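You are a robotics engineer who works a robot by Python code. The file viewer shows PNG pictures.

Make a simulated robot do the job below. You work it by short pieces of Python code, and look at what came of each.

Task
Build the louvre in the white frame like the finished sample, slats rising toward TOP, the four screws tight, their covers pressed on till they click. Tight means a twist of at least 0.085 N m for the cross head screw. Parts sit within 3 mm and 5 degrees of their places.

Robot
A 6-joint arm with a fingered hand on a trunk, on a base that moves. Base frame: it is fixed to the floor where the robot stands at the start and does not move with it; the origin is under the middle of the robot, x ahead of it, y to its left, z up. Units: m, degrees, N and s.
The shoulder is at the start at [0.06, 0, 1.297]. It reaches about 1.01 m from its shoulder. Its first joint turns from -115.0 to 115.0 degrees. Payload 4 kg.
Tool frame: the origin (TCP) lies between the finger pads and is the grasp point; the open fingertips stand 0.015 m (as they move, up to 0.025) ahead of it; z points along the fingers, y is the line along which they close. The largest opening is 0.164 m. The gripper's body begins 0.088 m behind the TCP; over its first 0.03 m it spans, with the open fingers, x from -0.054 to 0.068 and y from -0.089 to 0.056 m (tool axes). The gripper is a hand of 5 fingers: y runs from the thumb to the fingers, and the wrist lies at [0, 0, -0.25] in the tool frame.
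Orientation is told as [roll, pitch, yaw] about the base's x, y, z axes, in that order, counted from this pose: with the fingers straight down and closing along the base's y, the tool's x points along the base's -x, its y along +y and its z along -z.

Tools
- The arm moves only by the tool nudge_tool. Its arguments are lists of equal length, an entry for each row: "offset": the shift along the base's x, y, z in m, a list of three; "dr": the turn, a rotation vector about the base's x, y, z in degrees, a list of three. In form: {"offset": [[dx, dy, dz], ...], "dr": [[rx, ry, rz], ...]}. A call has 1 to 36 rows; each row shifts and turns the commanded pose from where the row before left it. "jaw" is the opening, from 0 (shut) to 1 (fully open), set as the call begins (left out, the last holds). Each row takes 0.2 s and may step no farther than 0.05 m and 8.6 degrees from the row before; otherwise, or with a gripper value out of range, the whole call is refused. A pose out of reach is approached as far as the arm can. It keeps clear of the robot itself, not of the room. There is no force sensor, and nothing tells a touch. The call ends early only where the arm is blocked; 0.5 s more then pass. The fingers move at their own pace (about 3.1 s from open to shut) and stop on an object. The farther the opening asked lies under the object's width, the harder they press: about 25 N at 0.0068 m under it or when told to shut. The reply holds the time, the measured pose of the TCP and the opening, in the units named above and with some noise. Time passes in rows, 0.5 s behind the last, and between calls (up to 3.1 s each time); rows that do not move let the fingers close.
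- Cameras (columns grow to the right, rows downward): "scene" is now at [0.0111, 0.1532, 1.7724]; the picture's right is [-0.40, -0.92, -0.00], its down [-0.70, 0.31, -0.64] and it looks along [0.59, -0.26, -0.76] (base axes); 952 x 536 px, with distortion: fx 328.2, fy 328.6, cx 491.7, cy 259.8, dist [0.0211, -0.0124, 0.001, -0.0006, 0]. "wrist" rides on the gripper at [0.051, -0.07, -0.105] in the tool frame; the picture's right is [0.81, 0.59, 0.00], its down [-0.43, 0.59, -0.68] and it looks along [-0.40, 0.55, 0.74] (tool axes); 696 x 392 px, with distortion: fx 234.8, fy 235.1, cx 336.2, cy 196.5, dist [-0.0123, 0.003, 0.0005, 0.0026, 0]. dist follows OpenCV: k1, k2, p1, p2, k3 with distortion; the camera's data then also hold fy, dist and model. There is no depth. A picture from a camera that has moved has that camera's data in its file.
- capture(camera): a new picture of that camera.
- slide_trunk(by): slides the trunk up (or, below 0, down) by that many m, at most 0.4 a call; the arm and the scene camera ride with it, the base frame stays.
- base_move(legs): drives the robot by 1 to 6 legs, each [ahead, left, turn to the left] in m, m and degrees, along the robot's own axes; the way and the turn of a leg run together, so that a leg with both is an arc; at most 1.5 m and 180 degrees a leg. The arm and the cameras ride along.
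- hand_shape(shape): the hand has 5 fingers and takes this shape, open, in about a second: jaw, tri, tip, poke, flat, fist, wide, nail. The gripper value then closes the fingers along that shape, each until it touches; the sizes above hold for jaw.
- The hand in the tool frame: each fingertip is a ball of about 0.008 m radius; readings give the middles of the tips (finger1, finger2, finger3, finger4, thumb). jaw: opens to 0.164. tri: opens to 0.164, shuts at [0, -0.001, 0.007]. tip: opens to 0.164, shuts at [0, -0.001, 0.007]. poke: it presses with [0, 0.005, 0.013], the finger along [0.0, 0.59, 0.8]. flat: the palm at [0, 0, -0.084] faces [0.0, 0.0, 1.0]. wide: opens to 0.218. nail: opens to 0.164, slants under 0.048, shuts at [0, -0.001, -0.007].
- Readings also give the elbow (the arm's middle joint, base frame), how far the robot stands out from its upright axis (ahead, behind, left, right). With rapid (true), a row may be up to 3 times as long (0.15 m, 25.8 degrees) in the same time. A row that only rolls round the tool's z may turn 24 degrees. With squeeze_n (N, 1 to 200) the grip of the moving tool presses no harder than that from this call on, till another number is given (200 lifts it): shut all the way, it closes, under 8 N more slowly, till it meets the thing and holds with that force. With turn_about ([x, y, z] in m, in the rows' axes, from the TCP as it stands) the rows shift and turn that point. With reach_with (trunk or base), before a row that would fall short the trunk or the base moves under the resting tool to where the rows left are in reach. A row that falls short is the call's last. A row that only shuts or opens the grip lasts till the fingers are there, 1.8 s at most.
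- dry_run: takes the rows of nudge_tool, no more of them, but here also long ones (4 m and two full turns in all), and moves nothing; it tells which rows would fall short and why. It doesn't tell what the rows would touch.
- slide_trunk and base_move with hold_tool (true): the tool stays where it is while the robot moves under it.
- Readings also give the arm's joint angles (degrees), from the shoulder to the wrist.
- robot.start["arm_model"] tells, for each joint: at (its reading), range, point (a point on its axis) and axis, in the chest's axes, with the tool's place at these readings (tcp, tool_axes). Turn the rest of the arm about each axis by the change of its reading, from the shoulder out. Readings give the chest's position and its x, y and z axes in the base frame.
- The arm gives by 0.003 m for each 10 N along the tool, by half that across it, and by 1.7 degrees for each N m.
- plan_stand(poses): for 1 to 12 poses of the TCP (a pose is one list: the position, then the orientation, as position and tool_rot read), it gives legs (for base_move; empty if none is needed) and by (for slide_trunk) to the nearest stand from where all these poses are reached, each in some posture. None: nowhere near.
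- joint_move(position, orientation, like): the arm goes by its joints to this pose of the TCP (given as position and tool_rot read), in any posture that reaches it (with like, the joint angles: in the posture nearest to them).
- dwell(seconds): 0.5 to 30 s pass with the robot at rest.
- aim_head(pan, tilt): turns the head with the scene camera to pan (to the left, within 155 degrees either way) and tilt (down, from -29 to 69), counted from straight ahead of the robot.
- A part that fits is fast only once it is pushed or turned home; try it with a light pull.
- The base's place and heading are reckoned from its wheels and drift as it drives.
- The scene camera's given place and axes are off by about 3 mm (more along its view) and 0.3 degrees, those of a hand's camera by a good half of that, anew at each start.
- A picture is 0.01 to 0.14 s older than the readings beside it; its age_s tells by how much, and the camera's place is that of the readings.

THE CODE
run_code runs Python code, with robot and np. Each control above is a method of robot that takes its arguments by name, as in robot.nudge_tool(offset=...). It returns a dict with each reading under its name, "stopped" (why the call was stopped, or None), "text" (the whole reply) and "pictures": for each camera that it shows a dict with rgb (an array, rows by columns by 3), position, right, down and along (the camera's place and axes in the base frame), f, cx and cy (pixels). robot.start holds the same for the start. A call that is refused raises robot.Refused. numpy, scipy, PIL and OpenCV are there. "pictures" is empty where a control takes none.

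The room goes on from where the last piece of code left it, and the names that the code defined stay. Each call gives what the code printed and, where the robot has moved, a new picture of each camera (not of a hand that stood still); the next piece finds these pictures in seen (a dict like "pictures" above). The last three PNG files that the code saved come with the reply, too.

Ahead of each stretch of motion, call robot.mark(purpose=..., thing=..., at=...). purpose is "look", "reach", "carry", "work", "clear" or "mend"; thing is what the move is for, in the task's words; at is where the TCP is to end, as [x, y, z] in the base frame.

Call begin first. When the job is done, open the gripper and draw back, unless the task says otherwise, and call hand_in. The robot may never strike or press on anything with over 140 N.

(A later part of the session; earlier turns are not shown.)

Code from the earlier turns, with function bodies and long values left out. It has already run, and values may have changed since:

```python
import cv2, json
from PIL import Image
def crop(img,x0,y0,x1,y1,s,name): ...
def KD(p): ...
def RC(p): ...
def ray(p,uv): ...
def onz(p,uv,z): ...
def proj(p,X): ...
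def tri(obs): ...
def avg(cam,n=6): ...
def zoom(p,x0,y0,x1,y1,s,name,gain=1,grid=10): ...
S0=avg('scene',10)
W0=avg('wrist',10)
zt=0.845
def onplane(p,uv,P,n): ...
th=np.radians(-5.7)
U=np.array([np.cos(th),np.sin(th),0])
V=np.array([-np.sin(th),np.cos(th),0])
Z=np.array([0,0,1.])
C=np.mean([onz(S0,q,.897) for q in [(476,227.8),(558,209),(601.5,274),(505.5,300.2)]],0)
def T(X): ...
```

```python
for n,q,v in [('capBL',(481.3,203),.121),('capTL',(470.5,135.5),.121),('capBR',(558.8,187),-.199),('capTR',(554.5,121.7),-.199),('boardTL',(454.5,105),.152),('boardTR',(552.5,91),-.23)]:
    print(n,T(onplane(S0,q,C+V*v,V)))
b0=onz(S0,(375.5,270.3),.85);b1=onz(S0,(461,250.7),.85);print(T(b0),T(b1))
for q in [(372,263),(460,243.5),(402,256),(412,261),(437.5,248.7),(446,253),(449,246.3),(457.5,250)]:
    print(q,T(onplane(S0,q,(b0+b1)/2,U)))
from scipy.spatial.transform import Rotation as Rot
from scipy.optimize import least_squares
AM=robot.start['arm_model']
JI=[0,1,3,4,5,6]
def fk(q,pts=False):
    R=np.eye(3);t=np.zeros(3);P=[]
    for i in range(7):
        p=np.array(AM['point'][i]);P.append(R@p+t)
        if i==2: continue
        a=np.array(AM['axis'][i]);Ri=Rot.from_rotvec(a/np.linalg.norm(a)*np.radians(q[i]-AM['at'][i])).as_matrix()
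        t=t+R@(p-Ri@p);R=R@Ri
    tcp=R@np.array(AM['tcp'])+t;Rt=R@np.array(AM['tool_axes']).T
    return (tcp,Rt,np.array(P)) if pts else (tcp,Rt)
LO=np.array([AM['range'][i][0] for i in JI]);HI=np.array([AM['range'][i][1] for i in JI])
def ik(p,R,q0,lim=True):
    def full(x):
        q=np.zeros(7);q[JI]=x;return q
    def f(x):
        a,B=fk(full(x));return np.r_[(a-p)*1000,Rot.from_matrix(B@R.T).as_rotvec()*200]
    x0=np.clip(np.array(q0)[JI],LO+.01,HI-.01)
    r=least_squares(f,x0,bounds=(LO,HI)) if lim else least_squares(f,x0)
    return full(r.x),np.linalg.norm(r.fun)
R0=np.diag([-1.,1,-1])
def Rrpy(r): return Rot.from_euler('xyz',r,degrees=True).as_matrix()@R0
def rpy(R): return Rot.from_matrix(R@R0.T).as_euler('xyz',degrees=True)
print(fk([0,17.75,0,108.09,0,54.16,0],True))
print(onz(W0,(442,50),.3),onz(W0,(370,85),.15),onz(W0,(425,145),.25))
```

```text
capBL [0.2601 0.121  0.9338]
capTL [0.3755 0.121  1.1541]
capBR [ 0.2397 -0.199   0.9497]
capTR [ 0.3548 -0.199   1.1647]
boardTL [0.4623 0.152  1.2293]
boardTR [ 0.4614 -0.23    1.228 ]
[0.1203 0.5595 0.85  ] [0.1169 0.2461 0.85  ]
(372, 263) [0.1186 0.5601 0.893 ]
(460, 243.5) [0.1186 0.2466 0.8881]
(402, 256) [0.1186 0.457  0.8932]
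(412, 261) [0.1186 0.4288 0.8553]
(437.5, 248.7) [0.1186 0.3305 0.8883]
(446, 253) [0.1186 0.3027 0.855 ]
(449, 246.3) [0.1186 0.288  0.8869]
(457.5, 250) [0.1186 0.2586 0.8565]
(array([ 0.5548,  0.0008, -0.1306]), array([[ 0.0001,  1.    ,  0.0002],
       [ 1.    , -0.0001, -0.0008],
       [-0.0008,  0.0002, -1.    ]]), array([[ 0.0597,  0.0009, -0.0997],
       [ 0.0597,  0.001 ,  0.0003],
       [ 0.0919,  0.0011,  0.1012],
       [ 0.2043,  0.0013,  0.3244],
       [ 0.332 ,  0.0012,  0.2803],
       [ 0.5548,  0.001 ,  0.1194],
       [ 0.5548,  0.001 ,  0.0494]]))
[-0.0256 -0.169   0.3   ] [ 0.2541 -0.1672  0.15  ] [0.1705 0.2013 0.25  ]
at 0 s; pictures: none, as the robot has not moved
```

```python
print(onz(S0,(423,440),1.19),onz(S0,(575,368),1.19),onz(S0,(668,482),1.19))
for q in [(534,297),(565,388),(640,258)]: print(onplane(W0,q,[0,-.11,0],[0,1,0]))
def Rt(tilt=0,side=0,yaw=0):
    # in table axes: thumb near, tilt>0: wrist goes toward TOP; side>0: wrist goes left
    B=np.array([[0,1,0],[1,0,0],[0,0,-1.]]).T
    return Rot.from_euler('z',yaw,degrees=True).as_matrix()@Rot.from_euler('y',tilt,degrees=True).as_matrix()@Rot.from_euler('x',-side,degrees=True).as_matrix()@B
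def test(st,poses,zs=(1.25,1.35,1.45)):
    u,v,h=st;Rb=Rot.from_euler('z',h,degrees=True).as_matrix();out=[]
    for n,p,R in poses:
        s=''
        for z in zs:
            pc=Rb.T@(np.array(p)-[u,v,z]);Rc=Rb.T@R
            q,e=ik(pc,Rc,[-np.degrees(np.arctan2(pc[1],pc[0]-.06)),40,0,80,0,50,0])
            s+= ('%3d '%q[5] if e<.5 else ' -- ')
        out.append(n+':'+s)
    return ' '.join(out)
poses=[('comb',(.163,.37,.88),Rt()),('slatN',(-.18,.4,.9),Rt()),('cL',(0,.14,.9),Rt(yaw=90)),('cR',(0,-.14,.9),Rt(yaw=-90)),('s7',(.16,0,.92),Rt(28)),('s6',(.12,0,.92),Rt(35)),('s5',(.08,0,.92),Rt(40)),('s1',(-.11,0,.89),Rt(40)),('s7b',(.16,0,.92),Rt(28,20)),('mesh',(.19,.4,1.25),Rt(-70))]
for st in [(-.5,0,0),(-.45,0,0),(-.4,0,0),(-.5,.15,0),(-.45,.15,0),(-.4,.15,0),(-.45,.3,0),(-.35,.15,0)]:
    print(st,test(st,poses))
```

```text
[0.1638 0.2051 1.19  ] [ 0.1658 -0.0789  1.19  ] [-0.0336 -0.1099  1.19  ]
[ 0.1411 -0.11    1.1239]
[ 0.1637 -0.11    1.2226]
[ 0.0166 -0.11    1.1077]
(-0.5, 0, 0) comb: 56  54  --  slatN: 26  18  13  cL: 25  16  11  cR: 25  16  11  s7: --  --  --  s6: --  --  --  s5: --  --  --  s1: 62  56  54  s7b: --  --  --  mesh: 42  45  48 
(-0.45, 0, 0) comb: 48  44  45  slatN: 24  15   9  cL: 20  10   4  cR: 20  10   5  s7: 77  73  73  s6: --  77  77  s5: --  78  77  s1: 56  49  46  s7b: 79  75  76  mesh: 45  48  52 
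(-0.4, 0, 0) comb: 42  37  36  slatN: 22  12   7  cL: 15   4  -1  cR: 15   5  -1  s7: 70  65  62  s6: 74  69  67  s5: 75  70  68  s1: 50  43  39  s7b: 72  67  65  mesh: 49  52  55 
(-0.5, 0.15, 0) comb: 45  40  39  slatN: 15   4  -2  cL: 23  14   8  cR: 32  24  20  s7: --  --  --  s6: --  --  --  s5: --  --  --  s1: 64  59  56  s7b: --  --  --  mesh: 34  42 -50 
(-0.45, 0.15, 0) comb: 38  33  30  slatN: 11   0  -7  cL: 18   7   1  cR: 27  19  14  s7: 80  76  79  s6: --  80  --  s5: --  80  --  s1: 58  52  50  s7b: 75  72  72  mesh: 38  45 -54 
(-0.4, 0.15, 0) comb: 33  26  23  slatN:  8  -4 -11  cL: 12   1  -5  cR: 23  14   9  s7: 72  67  65  s6: 76  71  70  s5: 77  72  71  s1: 53  46  43  s7b: 68  64  62  mesh: 41  49 -58 
(-0.45, 0.3, 0) comb: 34  27  24  slatN: -- -13 -21  cL: 21  11   5  cR: 39  33  29  s7: --  --  --  s6: --  --  --  s5: --  --  --  s1: 64  59  58  s7b: 76  74  --  mesh:-29 -44 -57 
(-0.35, 0.15, 0) comb: 27  20  16  slatN: --  -7 -15  cL:  7  -5 -12  cR: 20  10   4  s7: 66  59  57  s6: 70  64  61  s5: 71  65  62  s1: 47  40  37  s7b: 62  57  54  mesh: 45  52 -61
at 0 s; pictures: none, as the robot has not moved
```

```python
def show(r):
    print({k:r[k] for k in ('stopped','clock','position','tool_rot','gripper_width','joint angles','robot x, y, heading','chest position') if k in r})
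robot.mark(purpose='reach',thing='red combs',at=[0.42,-0.71,1.165])
r=robot.base_move(legs=[[0.258,-0.208,-5.5]]);show(r);last=r
```

```text
{'stopped': None, 'clock': 2.6, 'position': [0.4321, -0.7046, 1.1644], 'tool_rot': [0.1, 0.1, -5.3], 'gripper_width': 0.1639, 'joint angles': [70.8, 17.8, 0.0, 108.0, 0.0, 54.2, -160.8], 'robot x, y, heading': [0.2541, -0.2138, -5.5], 'chest position': [0.2546, -0.2177, 1.2969]}
at 3 s; pictures: scene, wrist
```

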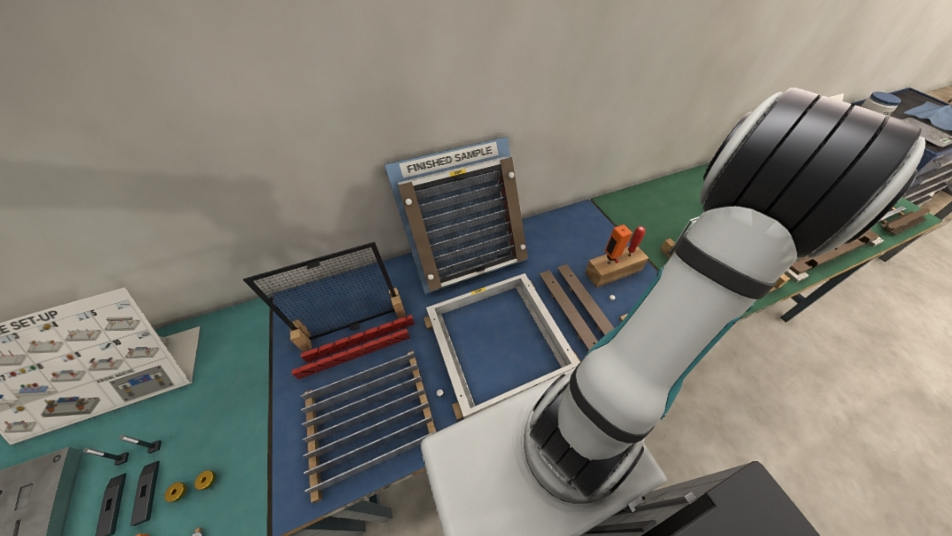

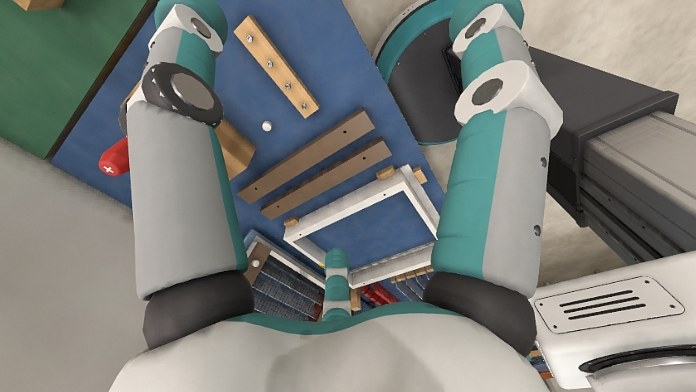

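```python
S1=avg('scene',10);W1=avg('wrist',10)
zoom(S1,235,225,465,510,4,'a.png',gain=1.4,grid=20)
zoom(S1,410,190,690,430,4,'b.png',gain=1.3,grid=20)
zoom(W1,200,0,460,320,4,'c.png',gain=1.3,grid=20)
```

```text
at 3 s; pictures: a.png, b.png, c.png
```

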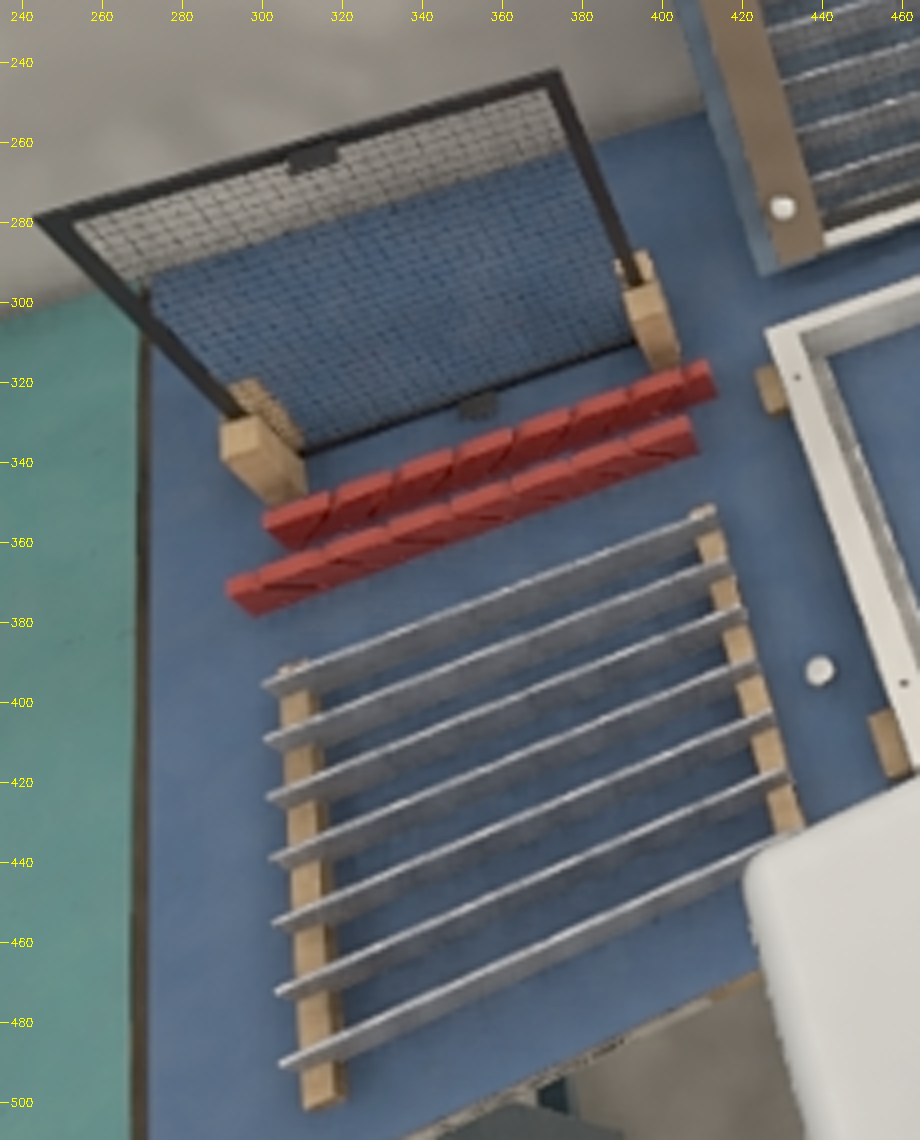

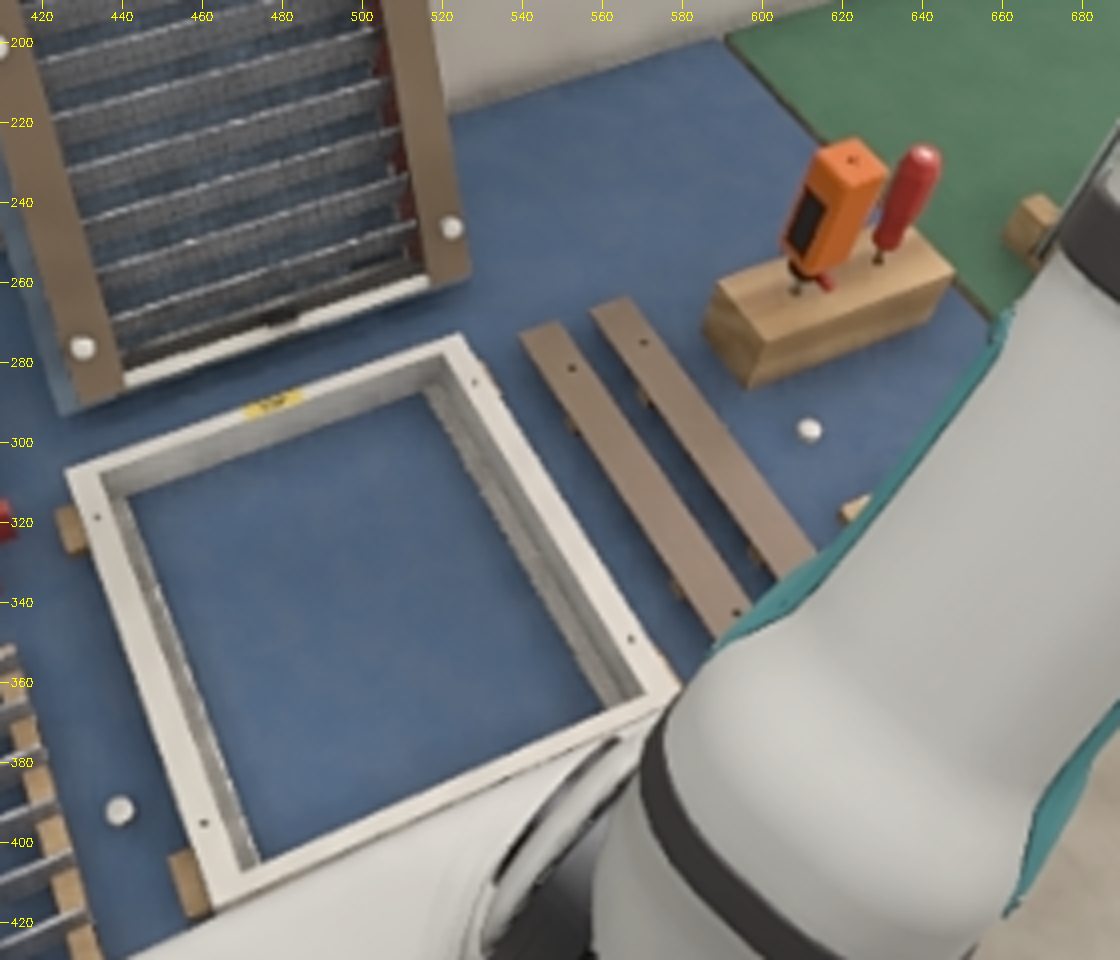

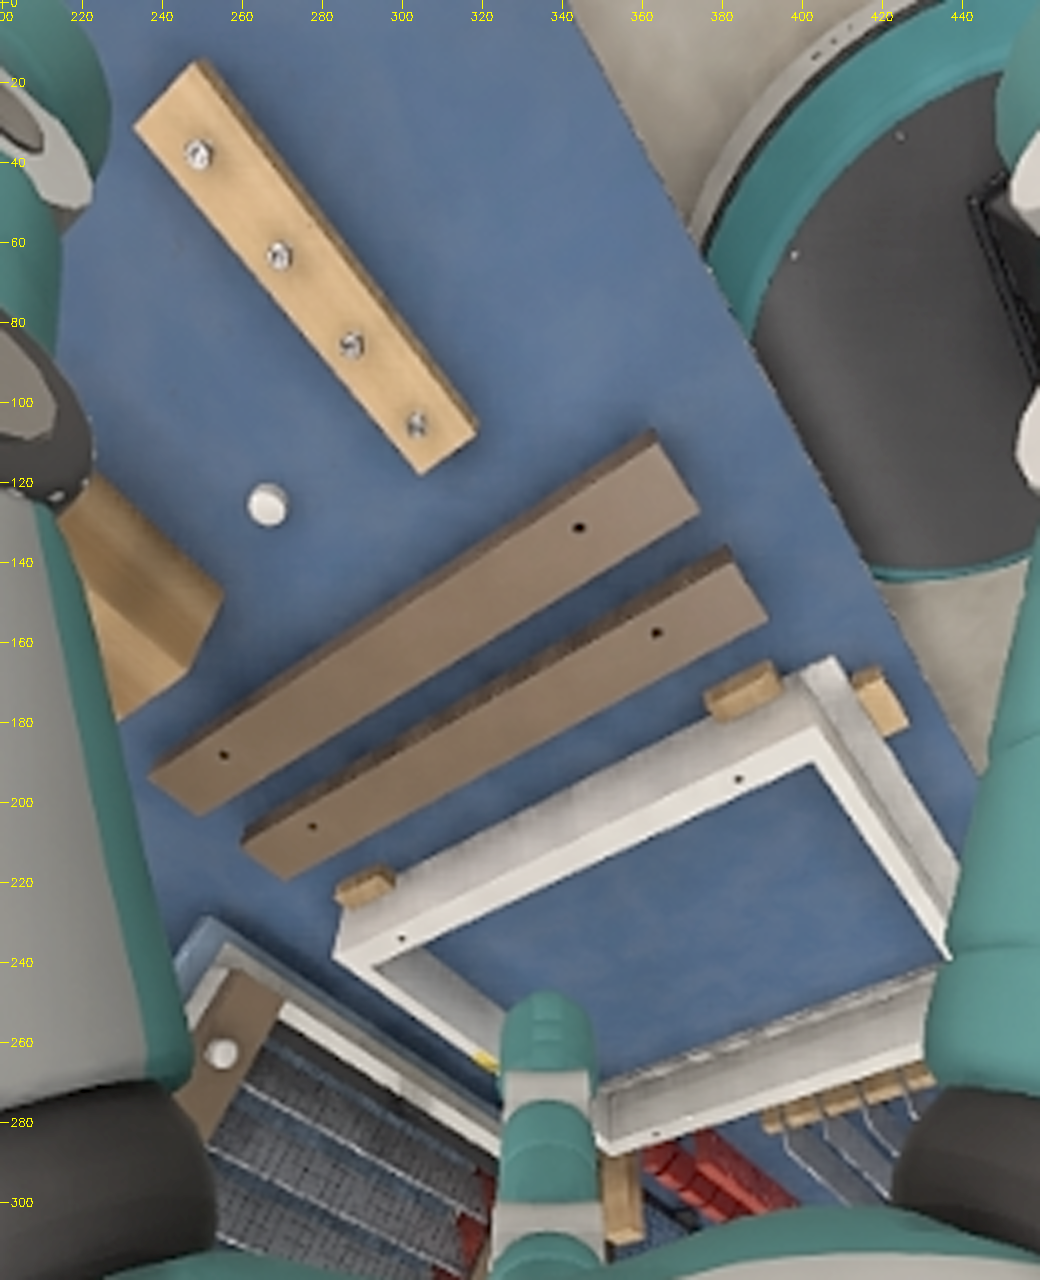

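```python
from scipy.spatial.transform import Slerp
RW=np.array([U,V,Z]).T
C0=np.array([C[0],C[1],0.])
def B(p): return RW@np.array(p,float)+C0      # work -> base
def T(X): return (np.array(X,float)-C0)@RW    # base -> work
def meas(r): return T(r['position']),RW.T@Rrpy(r['tool_rot'])
cmd=list(meas(last));cmd[1]=Rt(yaw=90.2)
print(cmd,meas(last))
def rows_for(wps,v=.04,w=8.,blend=0.,start=None,ease=True):
    p0,Ra=start or cmd
    P=[np.array(p0,float)];Rs=[Ra]
    for p,R in wps: P.append(np.array(p,float));Rs.append(Rs[-1] if R is None else R)
    vs=v if hasattr(v,'__len__') else [v]*len(wps)
    d=[max(np.linalg.norm(P[i+1]-P[i])/vs[i],np.degrees(Rot.from_matrix(Rs[i+1]@Rs[i].T).magnitude())/w,1e-3) for i in range(len(wps))]
    t=np.r_[0,np.cumsum(d)];sl=Slerp(t,Rot.from_matrix(Rs));P=np.array(P)
    n=int(np.ceil(t[-1]-1e-6))
    if ease and n>=3:
        wts=np.ones(n+1);wts[0]=wts[-1]=.5;ts=np.cumsum(wts)/wts.sum()*t[-1]
    else: ts=np.arange(1,n+1)/n*t[-1]
    out=[]
    for s in ts:
        b=min(blend,s,t[-1]-s);ss=np.linspace(s-b,s+b,9)
        pp=np.array([np.interp(ss,t,P[:,k]).mean() for k in range(3)])
        out.append((pp,sl(np.clip(ss,0,t[-1])).mean().as_matrix()))
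    return out
def torows(ps):
    p,R=cmd;off=[];dr=[]
    for a,Q in ps:
        off.append((RW@(a-p)).tolist());dr.append((RW@Rot.from_matrix(Q@R.T).as_rotvec(degrees=True)).tolist());p,R=a,Q
    return off,dr
LOG=[]
def run(ps,jaw=None,sq=None,quiet=False,**kw):
    global last
    for i in range(0,len(ps),36):
        ch=ps[i:i+36];off,dr=torows(ch);a=dict(offset=off,dr=dr,**kw)
        if jaw is not None: a['jaw']=float(jaw)
        if sq is not None: a['squeeze_n']=sq
        last=robot.nudge_tool(**a);cmd[0],cmd[1]=ch[-1][0].copy(),ch[-1][1].copy()
        p,R=meas(last);LOG.append((cmd[0].copy(),cmd[1].copy(),last))
        if not quiet or last['stopped']: print('t',last['clock'],'p',p,'err mm',np.round((p-cmd[0])*1000,1),'deg',np.round(Rot.from_matrix(R@cmd[1].T).as_rotvec(degrees=True),2),'w',last['gripper_width'],'stop',last['stopped'])
        if last['stopped']: print(last['text']);break
    return last
def go(wps,jaw=None,sq=None,v=.04,w=8.,blend=0.,hold=0,quiet=False,**kw):
    ps=rows_for(wps,v,w,blend);ps+= [ps[-1]]*hold
    return run(ps,jaw,sq,quiet,**kw)
def grip(jaw,sq=None,n=1,quiet=False): return run([(cmd[0].copy(),cmd[1].copy())]*n,jaw,sq,quiet)
def dry(wps,**k):
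    off,dr=torows(rows_for(wps,**k)[:36]);print(robot.dry_run(offset=off,dr=dr)['text'])
def mark(pu,th,at): robot.mark(purpose=pu,thing=th,at=[round(float(x),4) for x in B(at)])
dry([((-.08,-.28,1.14),Rt(yaw=30)),((-.02,0,1.06),Rt())])
mark('reach','red comb',(.125,.40,.885))
last=robot.hand_shape(shape='tri');print(last['fingertips'],last['gripper_width'])
go([((-.09,-.27,1.13),Rt(yaw=35))],jaw=.6)
print(last['fingertips'])
```

```text
[array([-0.1965, -0.423 ,  1.1644]), array([[-1.    , -0.0035,  0.    ],
       [-0.0035,  1.    ,  0.    ],
       [ 0.    ,  0.    , -1.    ]])] (array([-0.1965, -0.423 ,  1.1644]), array([[-1.    , -0.007 , -0.0018],
       [-0.007 ,  1.    ,  0.0017],
       [ 0.0017,  0.0017, -1.    ]]))
every row is in reach
fingertips at the last pose, as now bent (base frame): [[0.629, -0.213, 1.055], [0.726, -0.254, 1.055], [0.716, -0.36, 1.055], [0.612, -0.382, 1.055], [0.559, -0.291, 1.055]]
[[0.1095, -0.0363, -0.0076], [0.0523, 0.0734, 0.0073], [-0.0529, 0.0737, 0.0069], [-0.1097, -0.0354, -0.0083], [0.0003, -0.0904, 0.0067]] 0.1639
t 5.8 p [-0.0894 -0.2698  1.1316] err mm [0.6 0.2 1.6] deg [0.05 0.28 0.3 ] w 0.0979 stop None
[[0.1121, -0.0359, -0.0096], [0.0332, 0.0451, 0.0068], [-0.0328, 0.0458, 0.0064], [-0.1122, -0.0366, -0.0101], [0.0001, -0.0573, 0.0075]]
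at 6 s; pictures: scene, wrist
```

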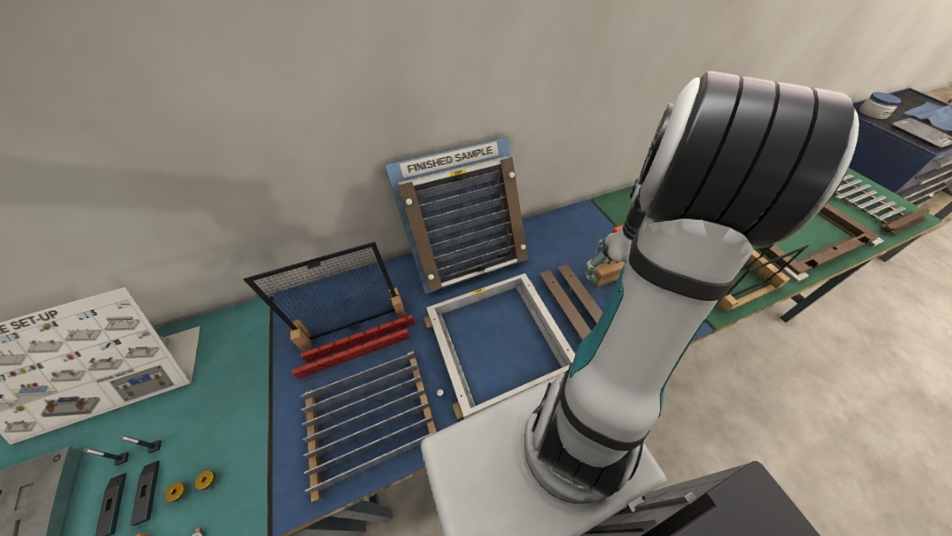

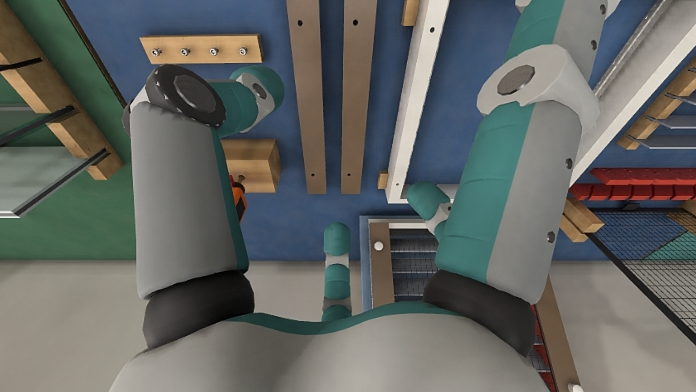

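```python
PIC={'S0':S0,'W0':W0,'S1':S1,'W1':W1}
def snap(name,n=4,scene=True):
    w=avg('wrist',n);w['reading']=last;w['cmd']=(cmd[0].copy(),cmd[1].copy());PIC['W'+name]=w
    if scene: PIC['S'+name]=avg('scene',n)
    return w
snap('2')
go([((-.01,-.04,1.02),Rt(yaw=0))],jaw=.3)
print(last['fingertips'])
w=snap('3')
zoom(w,0,0,696,392,2,'a.png',grid=20)
```

```text
t 8.5 p [-0.0106 -0.0389  1.0212] err mm [-0.6  1.1  1.2] deg [0.2 0.  0.4] w 0.0498 stop None
[[0.1128, -0.0362, -0.0109], [0.0182, 0.0258, 0.0059], [-0.0191, 0.0256, 0.0067], [-0.1122, -0.0366, -0.0101], [-0.0002, -0.034, 0.0066]]
at 9 s; pictures: scene, wrist, a.png
```

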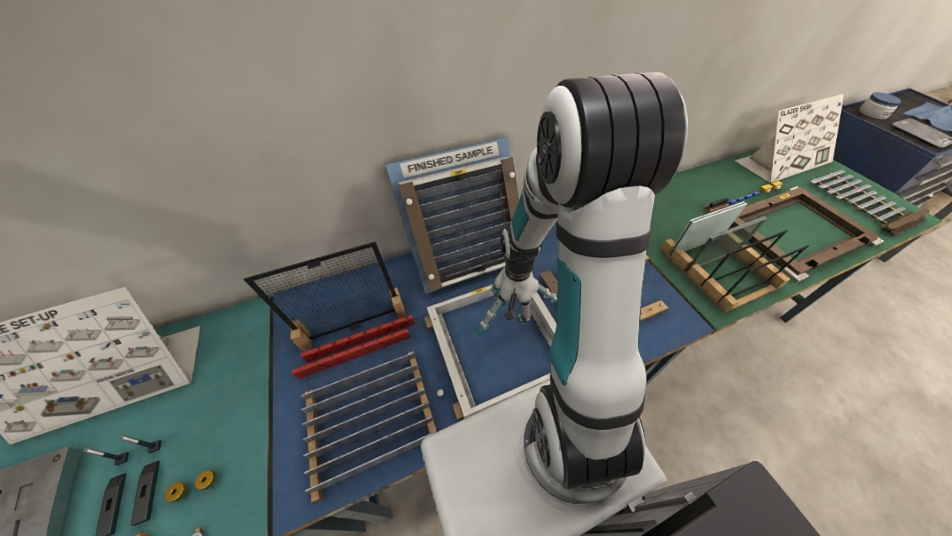

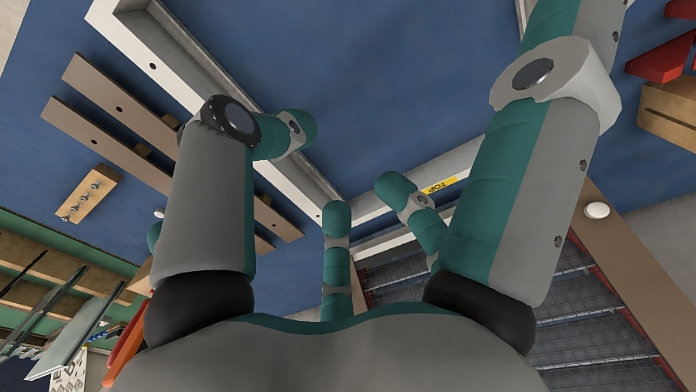

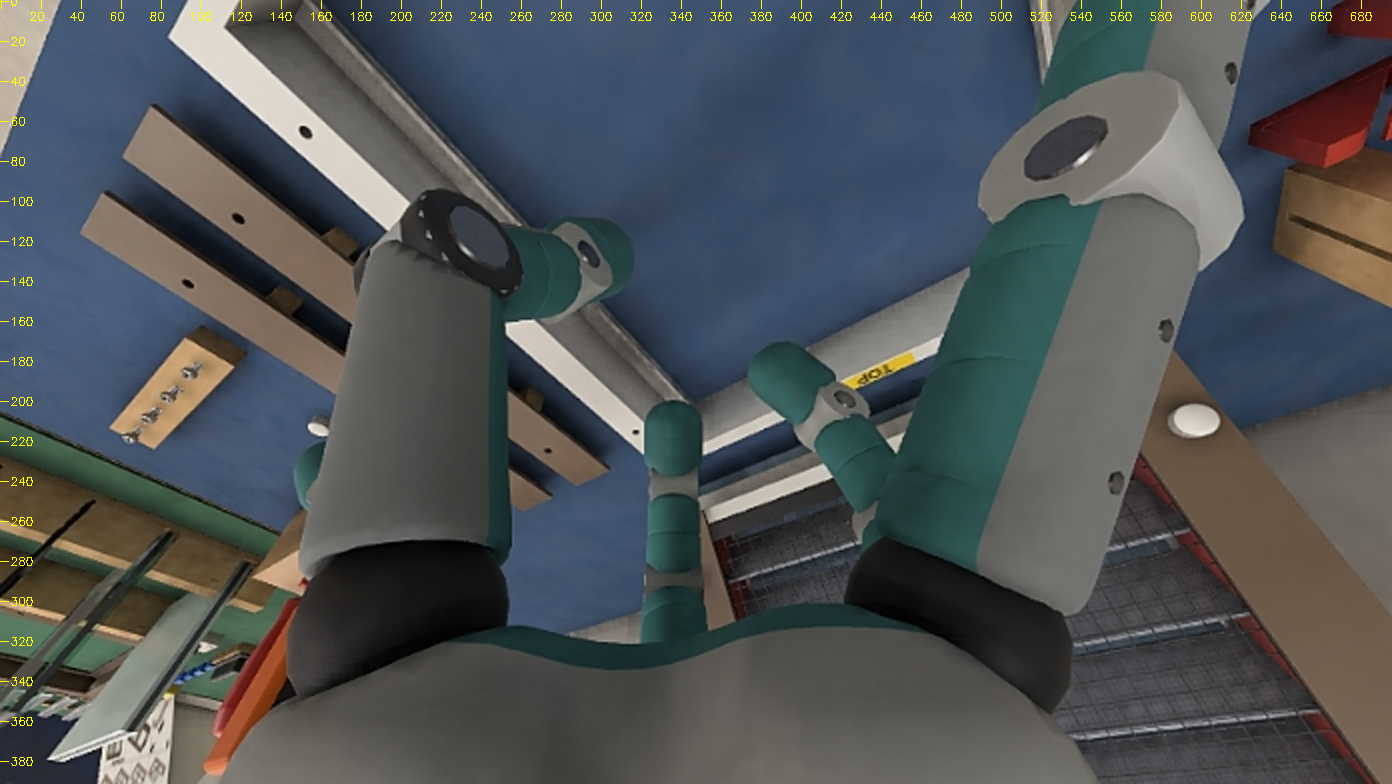

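```python
def triT(obs):
    X,e=tri(obs);return T(X),e
for n,a,b in [('meshTL',(350.5,176.5),(243,278.5)),('meshTR',(445.5,160.3),(374,241.8)),('hFL',(482.5,236),(433.8,318.7)),('hNL',(503.3,287),(460.3,395.2)),('hFR',(561.3,218),(528,284.8)),('hNR',(591.6,264),(567,349)),('cap',(485.5,287.3),(439.3,392))]:
    print(n,triT([(S0,a),(S1,b)]))
for n,q,z in [('meshBL',(310,338.5),.852),('meshBR',(393,311),.852),('c1 bl',(298,378.5),.85),('c1 br',(409,337.5),.85),('c2 bl',(307,361.5),.85),('c2 br',(413.5,323.5),.85),('c1 tl',(291,370),.888),('c1 tr',(406,329),.888),('c2 tl',(300,353),.888),('c2 tr',(411,315),.888),('tab',(354,326),.855)]:
    print(n,T(onz(S1,q,z)))
zoom(PIC['W3'],90,0,260,130,7,'a.png',gain=1.3)
zoom(PIC['W3'],590,0,696,160,7,'b.png',gain=1.6)
zoom(PIC['W2'],540,120,696,320,6,'c.png',gain=1.6)
```

```text
meshTL (array([0.2238, 0.5374, 1.1726]), [0.0009, 0.0009])
meshTR (array([0.2225, 0.2455, 1.1717]), [0.0005, 0.0005])
hFL (array([0.1172, 0.1599, 0.9012]), [0.0004, 0.0004])
hNL (array([-0.1237,  0.1621,  0.9007]), [0.0009, 0.0009])
hFR (array([ 0.1156, -0.1585,  0.902 ]), [0.0003, 0.0003])
hNR (array([-0.1236, -0.1587,  0.8981]), [0.0001, 0.0001])
cap (array([-0.0803,  0.2097,  0.8614]), [0.0009, 0.0009])
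meshBL [0.2306 0.5211 0.852 ]
meshBR [0.2265 0.2702 0.852 ]
c1 bl [0.1164 0.5604 0.85  ]
c1 br [0.1155 0.2457 0.85  ]
c2 bl [0.1587 0.5345 0.85  ]
c2 br [0.157 0.221 0.85 ]
c1 tl [0.127  0.5618 0.888 ]
c1 tr [0.1243 0.2452 0.888 ]
c2 tl [0.1694 0.5371 0.888 ]
c2 tr [0.1653 0.2197 0.888 ]
tab [0.2189 0.3925 0.855 ]
at 9 s; pictures: a.png, b.png, c.png
```

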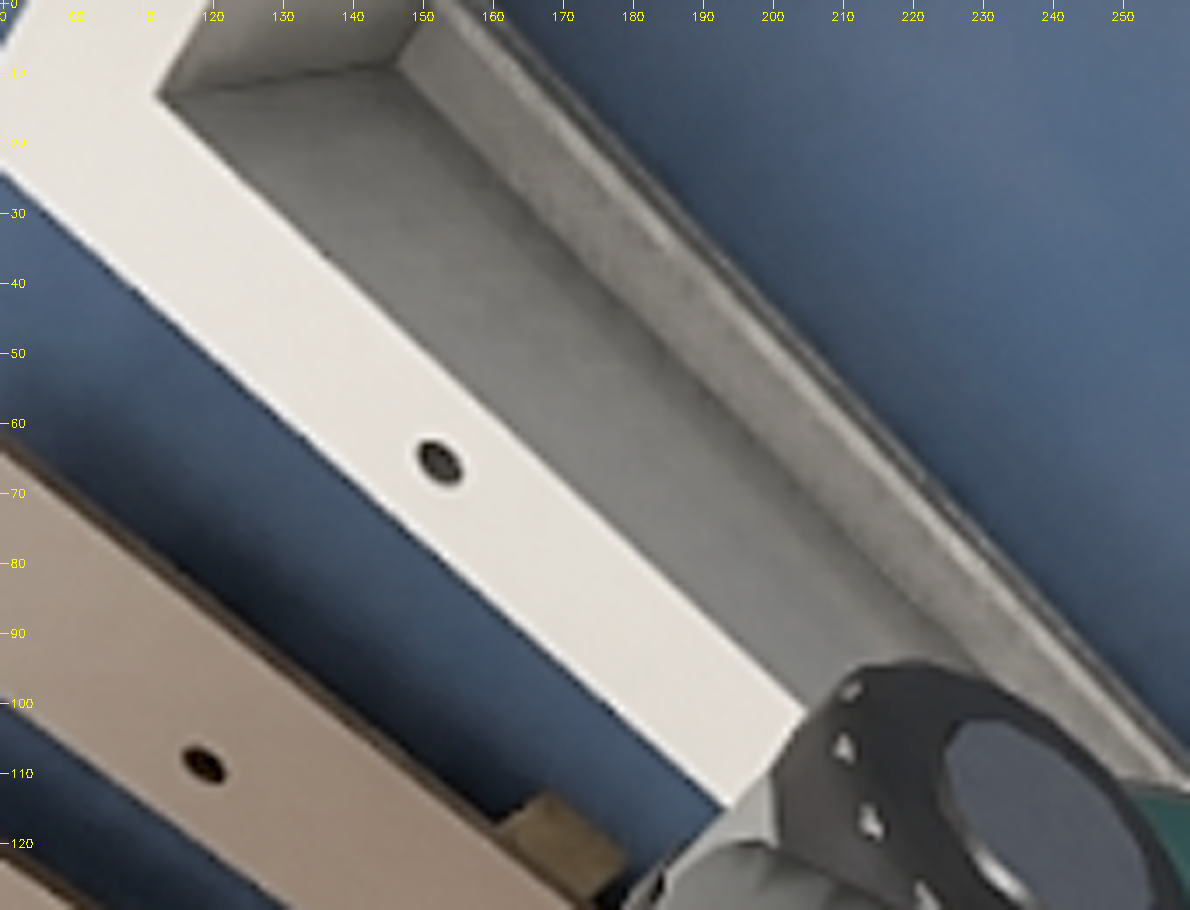

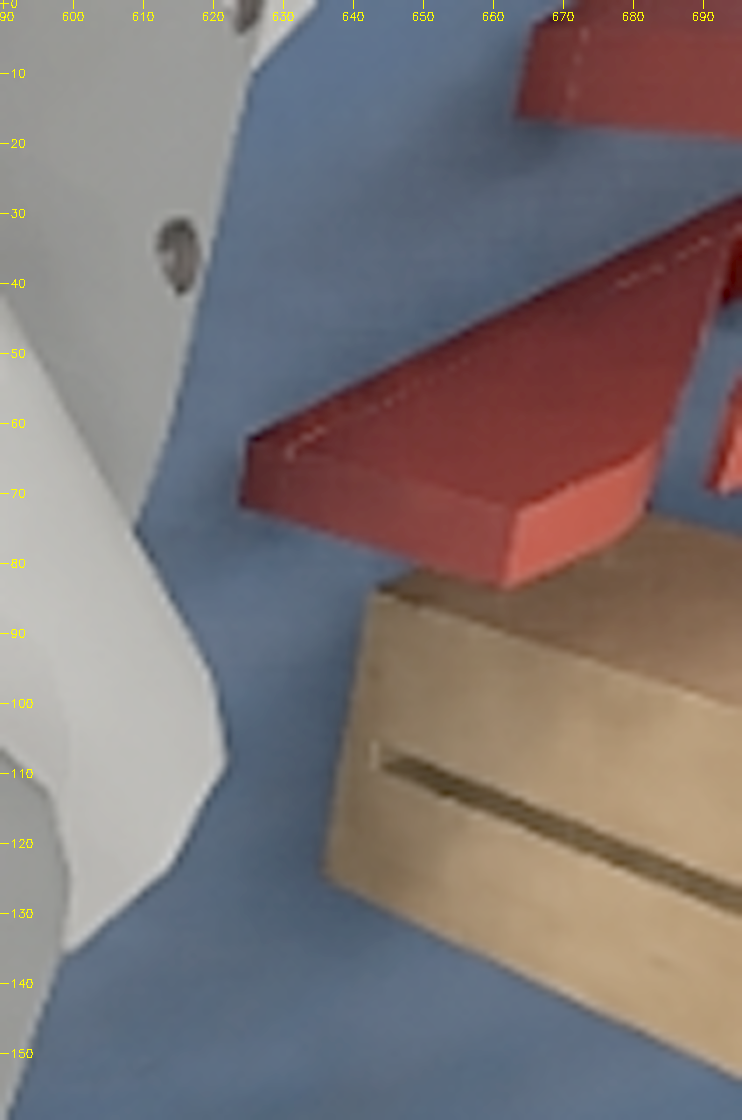

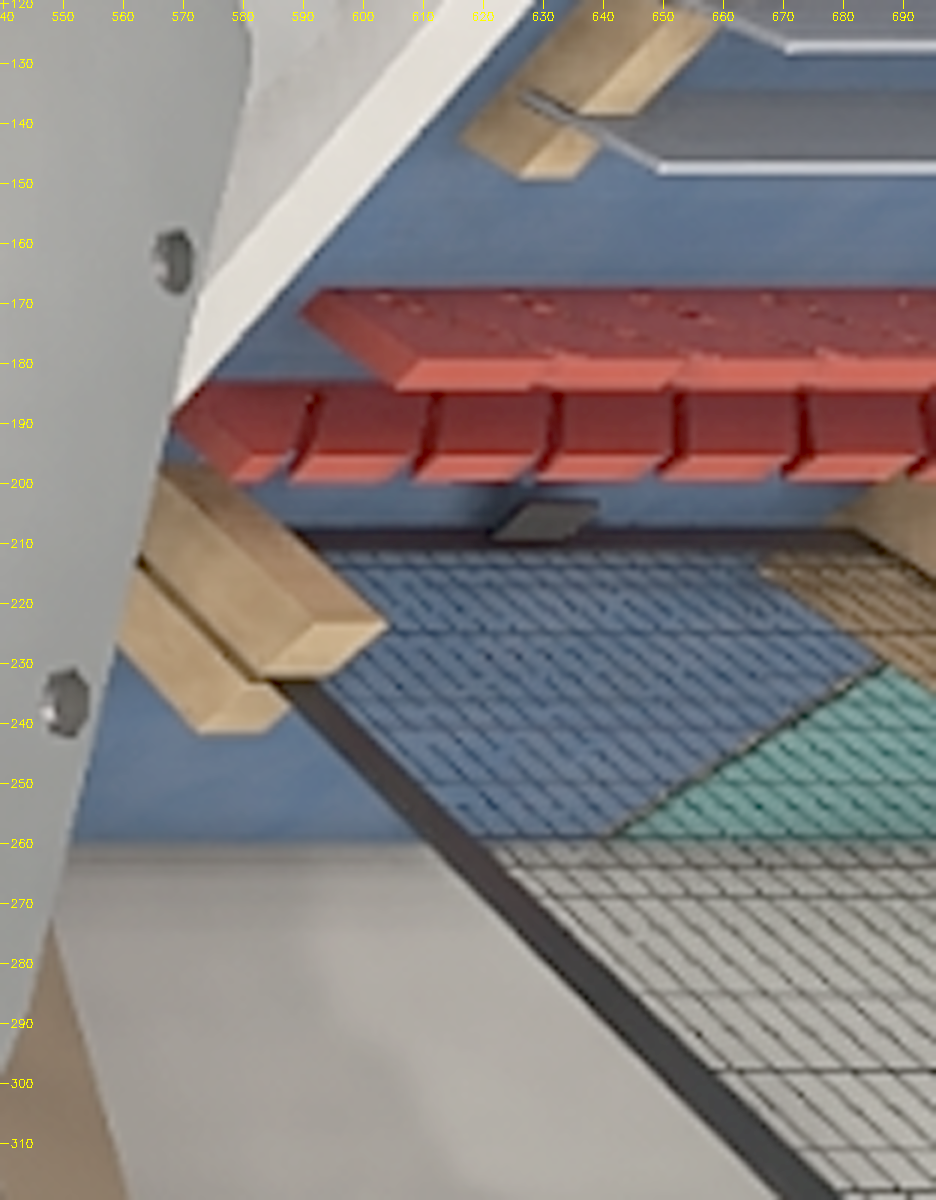

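```python
print([robot.capture(camera='wrist')['pictures']['wrist']['position'] for i in range(3)])
go([((.06,.30,.99),Rt(yaw=0))],jaw=.17)
print(last['fingertips'])
w=snap('4')
zoom(w,0,0,696,392,2,'a.png',grid=20,gain=1.3)
zoom(PIC['S4'],280,180,520,400,4,'b.png',grid=20,gain=1.3)
```

```text
[array([ 0.5903, -0.284 ,  1.1248]), array([ 0.5903, -0.284 ,  1.1248]), array([ 0.5903, -0.284 ,  1.1248])]
t 11.0 p [0.0606 0.3043 0.9916] err mm [0.6 4.3 1.6] deg [-0.   0.1  0.4] w 0.0273 stop None
[[0.1113, -0.0365, -0.0102], [0.0136, 0.0175, 0.0067], [-0.0125, 0.0172, 0.0062], [-0.1094, -0.0345, -0.0077], [-0.0002, -0.022, 0.0067]]
at 11 s; pictures: scene, wrist, a.png, b.png
```

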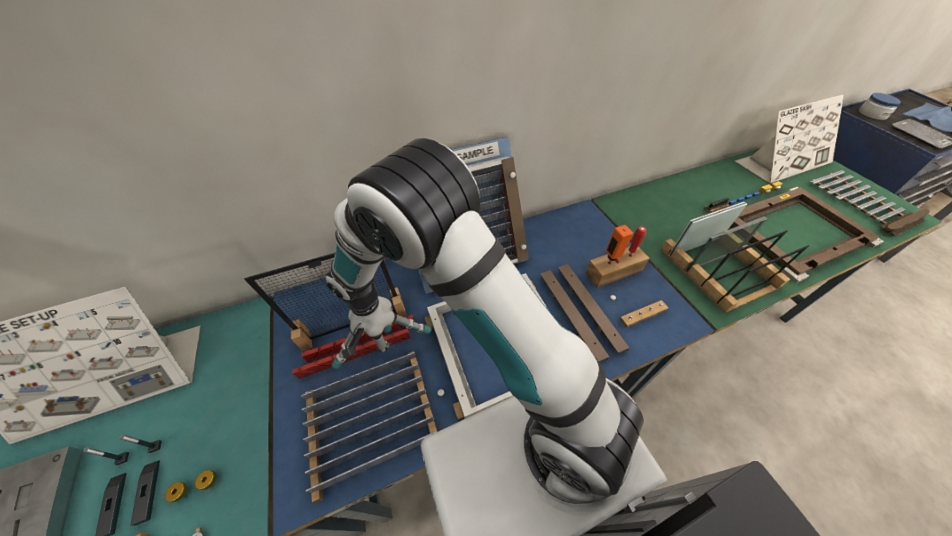

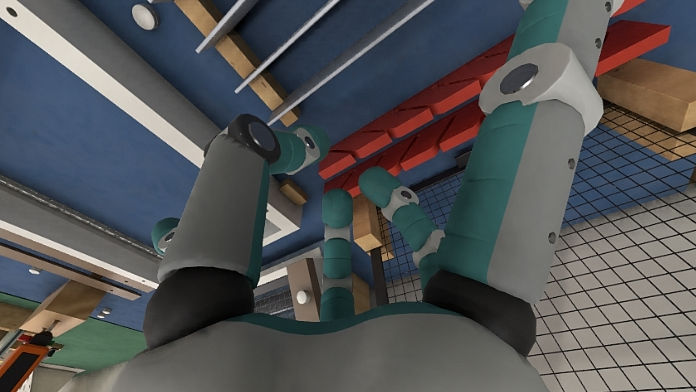

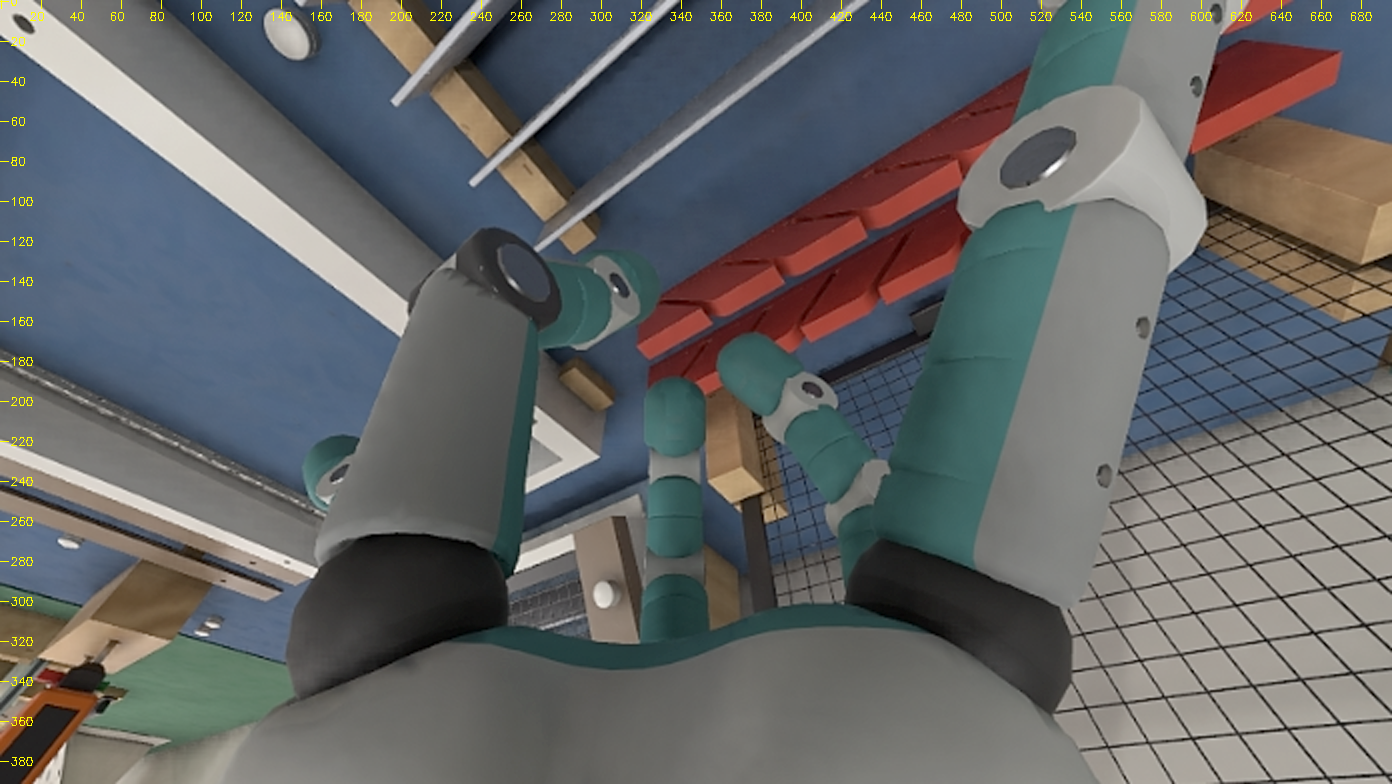

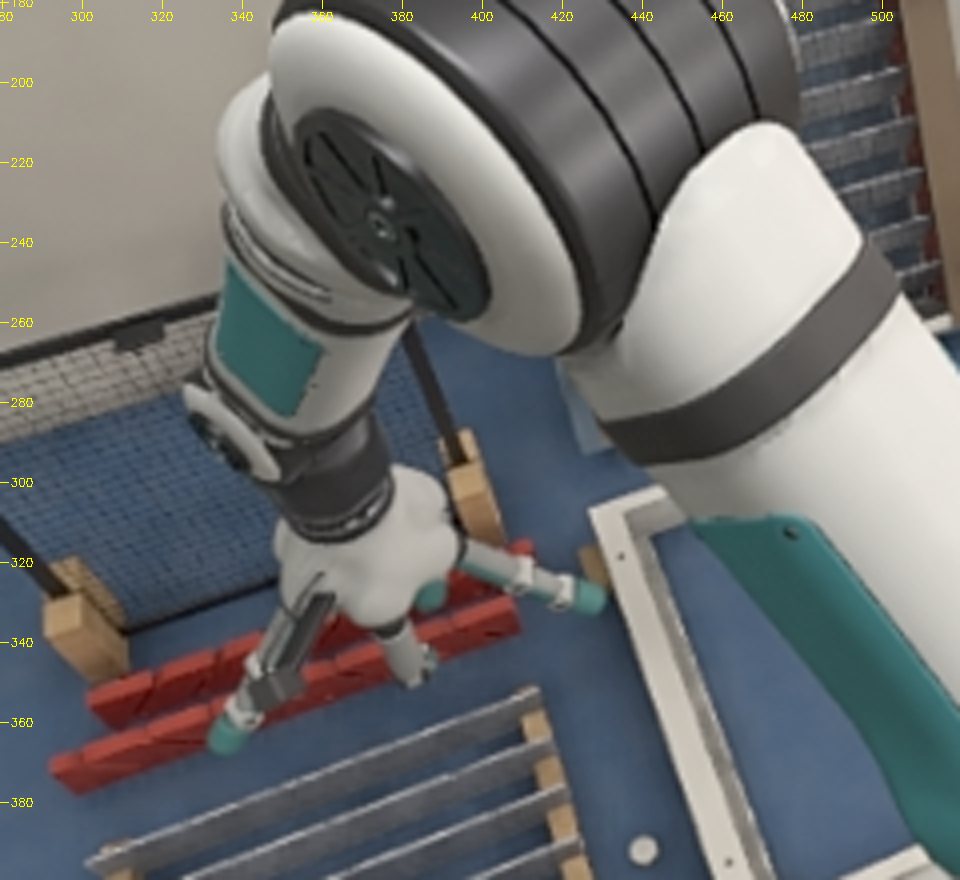

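```python
RCT=np.array([[0.81,0.59,0],[-0.43,0.59,-0.68],[-0.40,0.55,0.74]]).T
# camera-in-tool from the start data
Rs_=Rrpy(robot.start['tool_rot']);p_=robot.start['pictures']['wrist']
RCT=Rs_.T@RC(p_);PCT=Rs_.T@(p_['position']-np.array(robot.start['position']));print(RCT,PCT)
def toolof(p):
    R=RC(p)@RCT.T;return T(p['position']-R@PCT),RW.T@R
for k in ['W2','W3','W4']:
    a,R=toolof(PIC[k]);print(k,a,(a-PIC[k]['cmd'][0])*1000,Rot.from_matrix(R@PIC[k]['cmd'][1].T).as_rotvec(degrees=True),meas(PIC[k]['reading'])[0],PIC[k]['reading']['chest position'],PIC[k]['reading']['robot x, y, heading'],PIC[k]['reading']['chest axes'])
zoom(PIC['W4'],310,40,510,210,6,'a.png',gain=1.6)
zoom(PIC['W4'],0,250,150,392,7,'b.png',gain=1.3)
zoom(PIC['W4'],580,0,696,170,6,'c.png',gain=1.6)
```

```text
[[ 0.8091 -0.4326 -0.3978]
 [ 0.5877  0.5955  0.5478]
 [-0.0001 -0.6769  0.736 ]] [ 0.0492 -0.0698 -0.1054]
W2 [-0.0911 -0.2679  1.1303] [-1.05    2.1371  0.2957] [0.0714 0.1898 0.3551] [-0.0894 -0.2698  1.1316] [0.253, -0.2186, 1.2968] [0.2541, -0.2138, -5.5] [[0.9957, -0.0924, -0.0006], [0.0924, 0.9957, 0.0002], [0.0005, -0.0002, 1.0]]
W3 [-0.0109 -0.0373  1.0193] [-0.8718  2.6509 -0.7476] [0.0714 0.053  0.3659] [-0.0106 -0.0389  1.0212] [0.2541, -0.2157, 1.2963] [0.2541, -0.2138, -5.5] [[0.9957, -0.0924, -0.001], [0.0924, 0.9957, -0.0005], [0.001, 0.0004, 1.0]]
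W4 [0.0594 0.3067 0.99  ] [-0.6304  6.7094 -0.0007] [-0.1109  0.0604  0.3779] [0.0606 0.3043 0.9916] [0.2544, -0.214, 1.2967] [0.2541, -0.2138, -5.5] [[0.9957, -0.0925, -0.0013], [0.0925, 0.9957, -0.0019], [0.0015, 0.0018, 1.0]]
at 11 s; pictures: a.png, b.png, c.png
```

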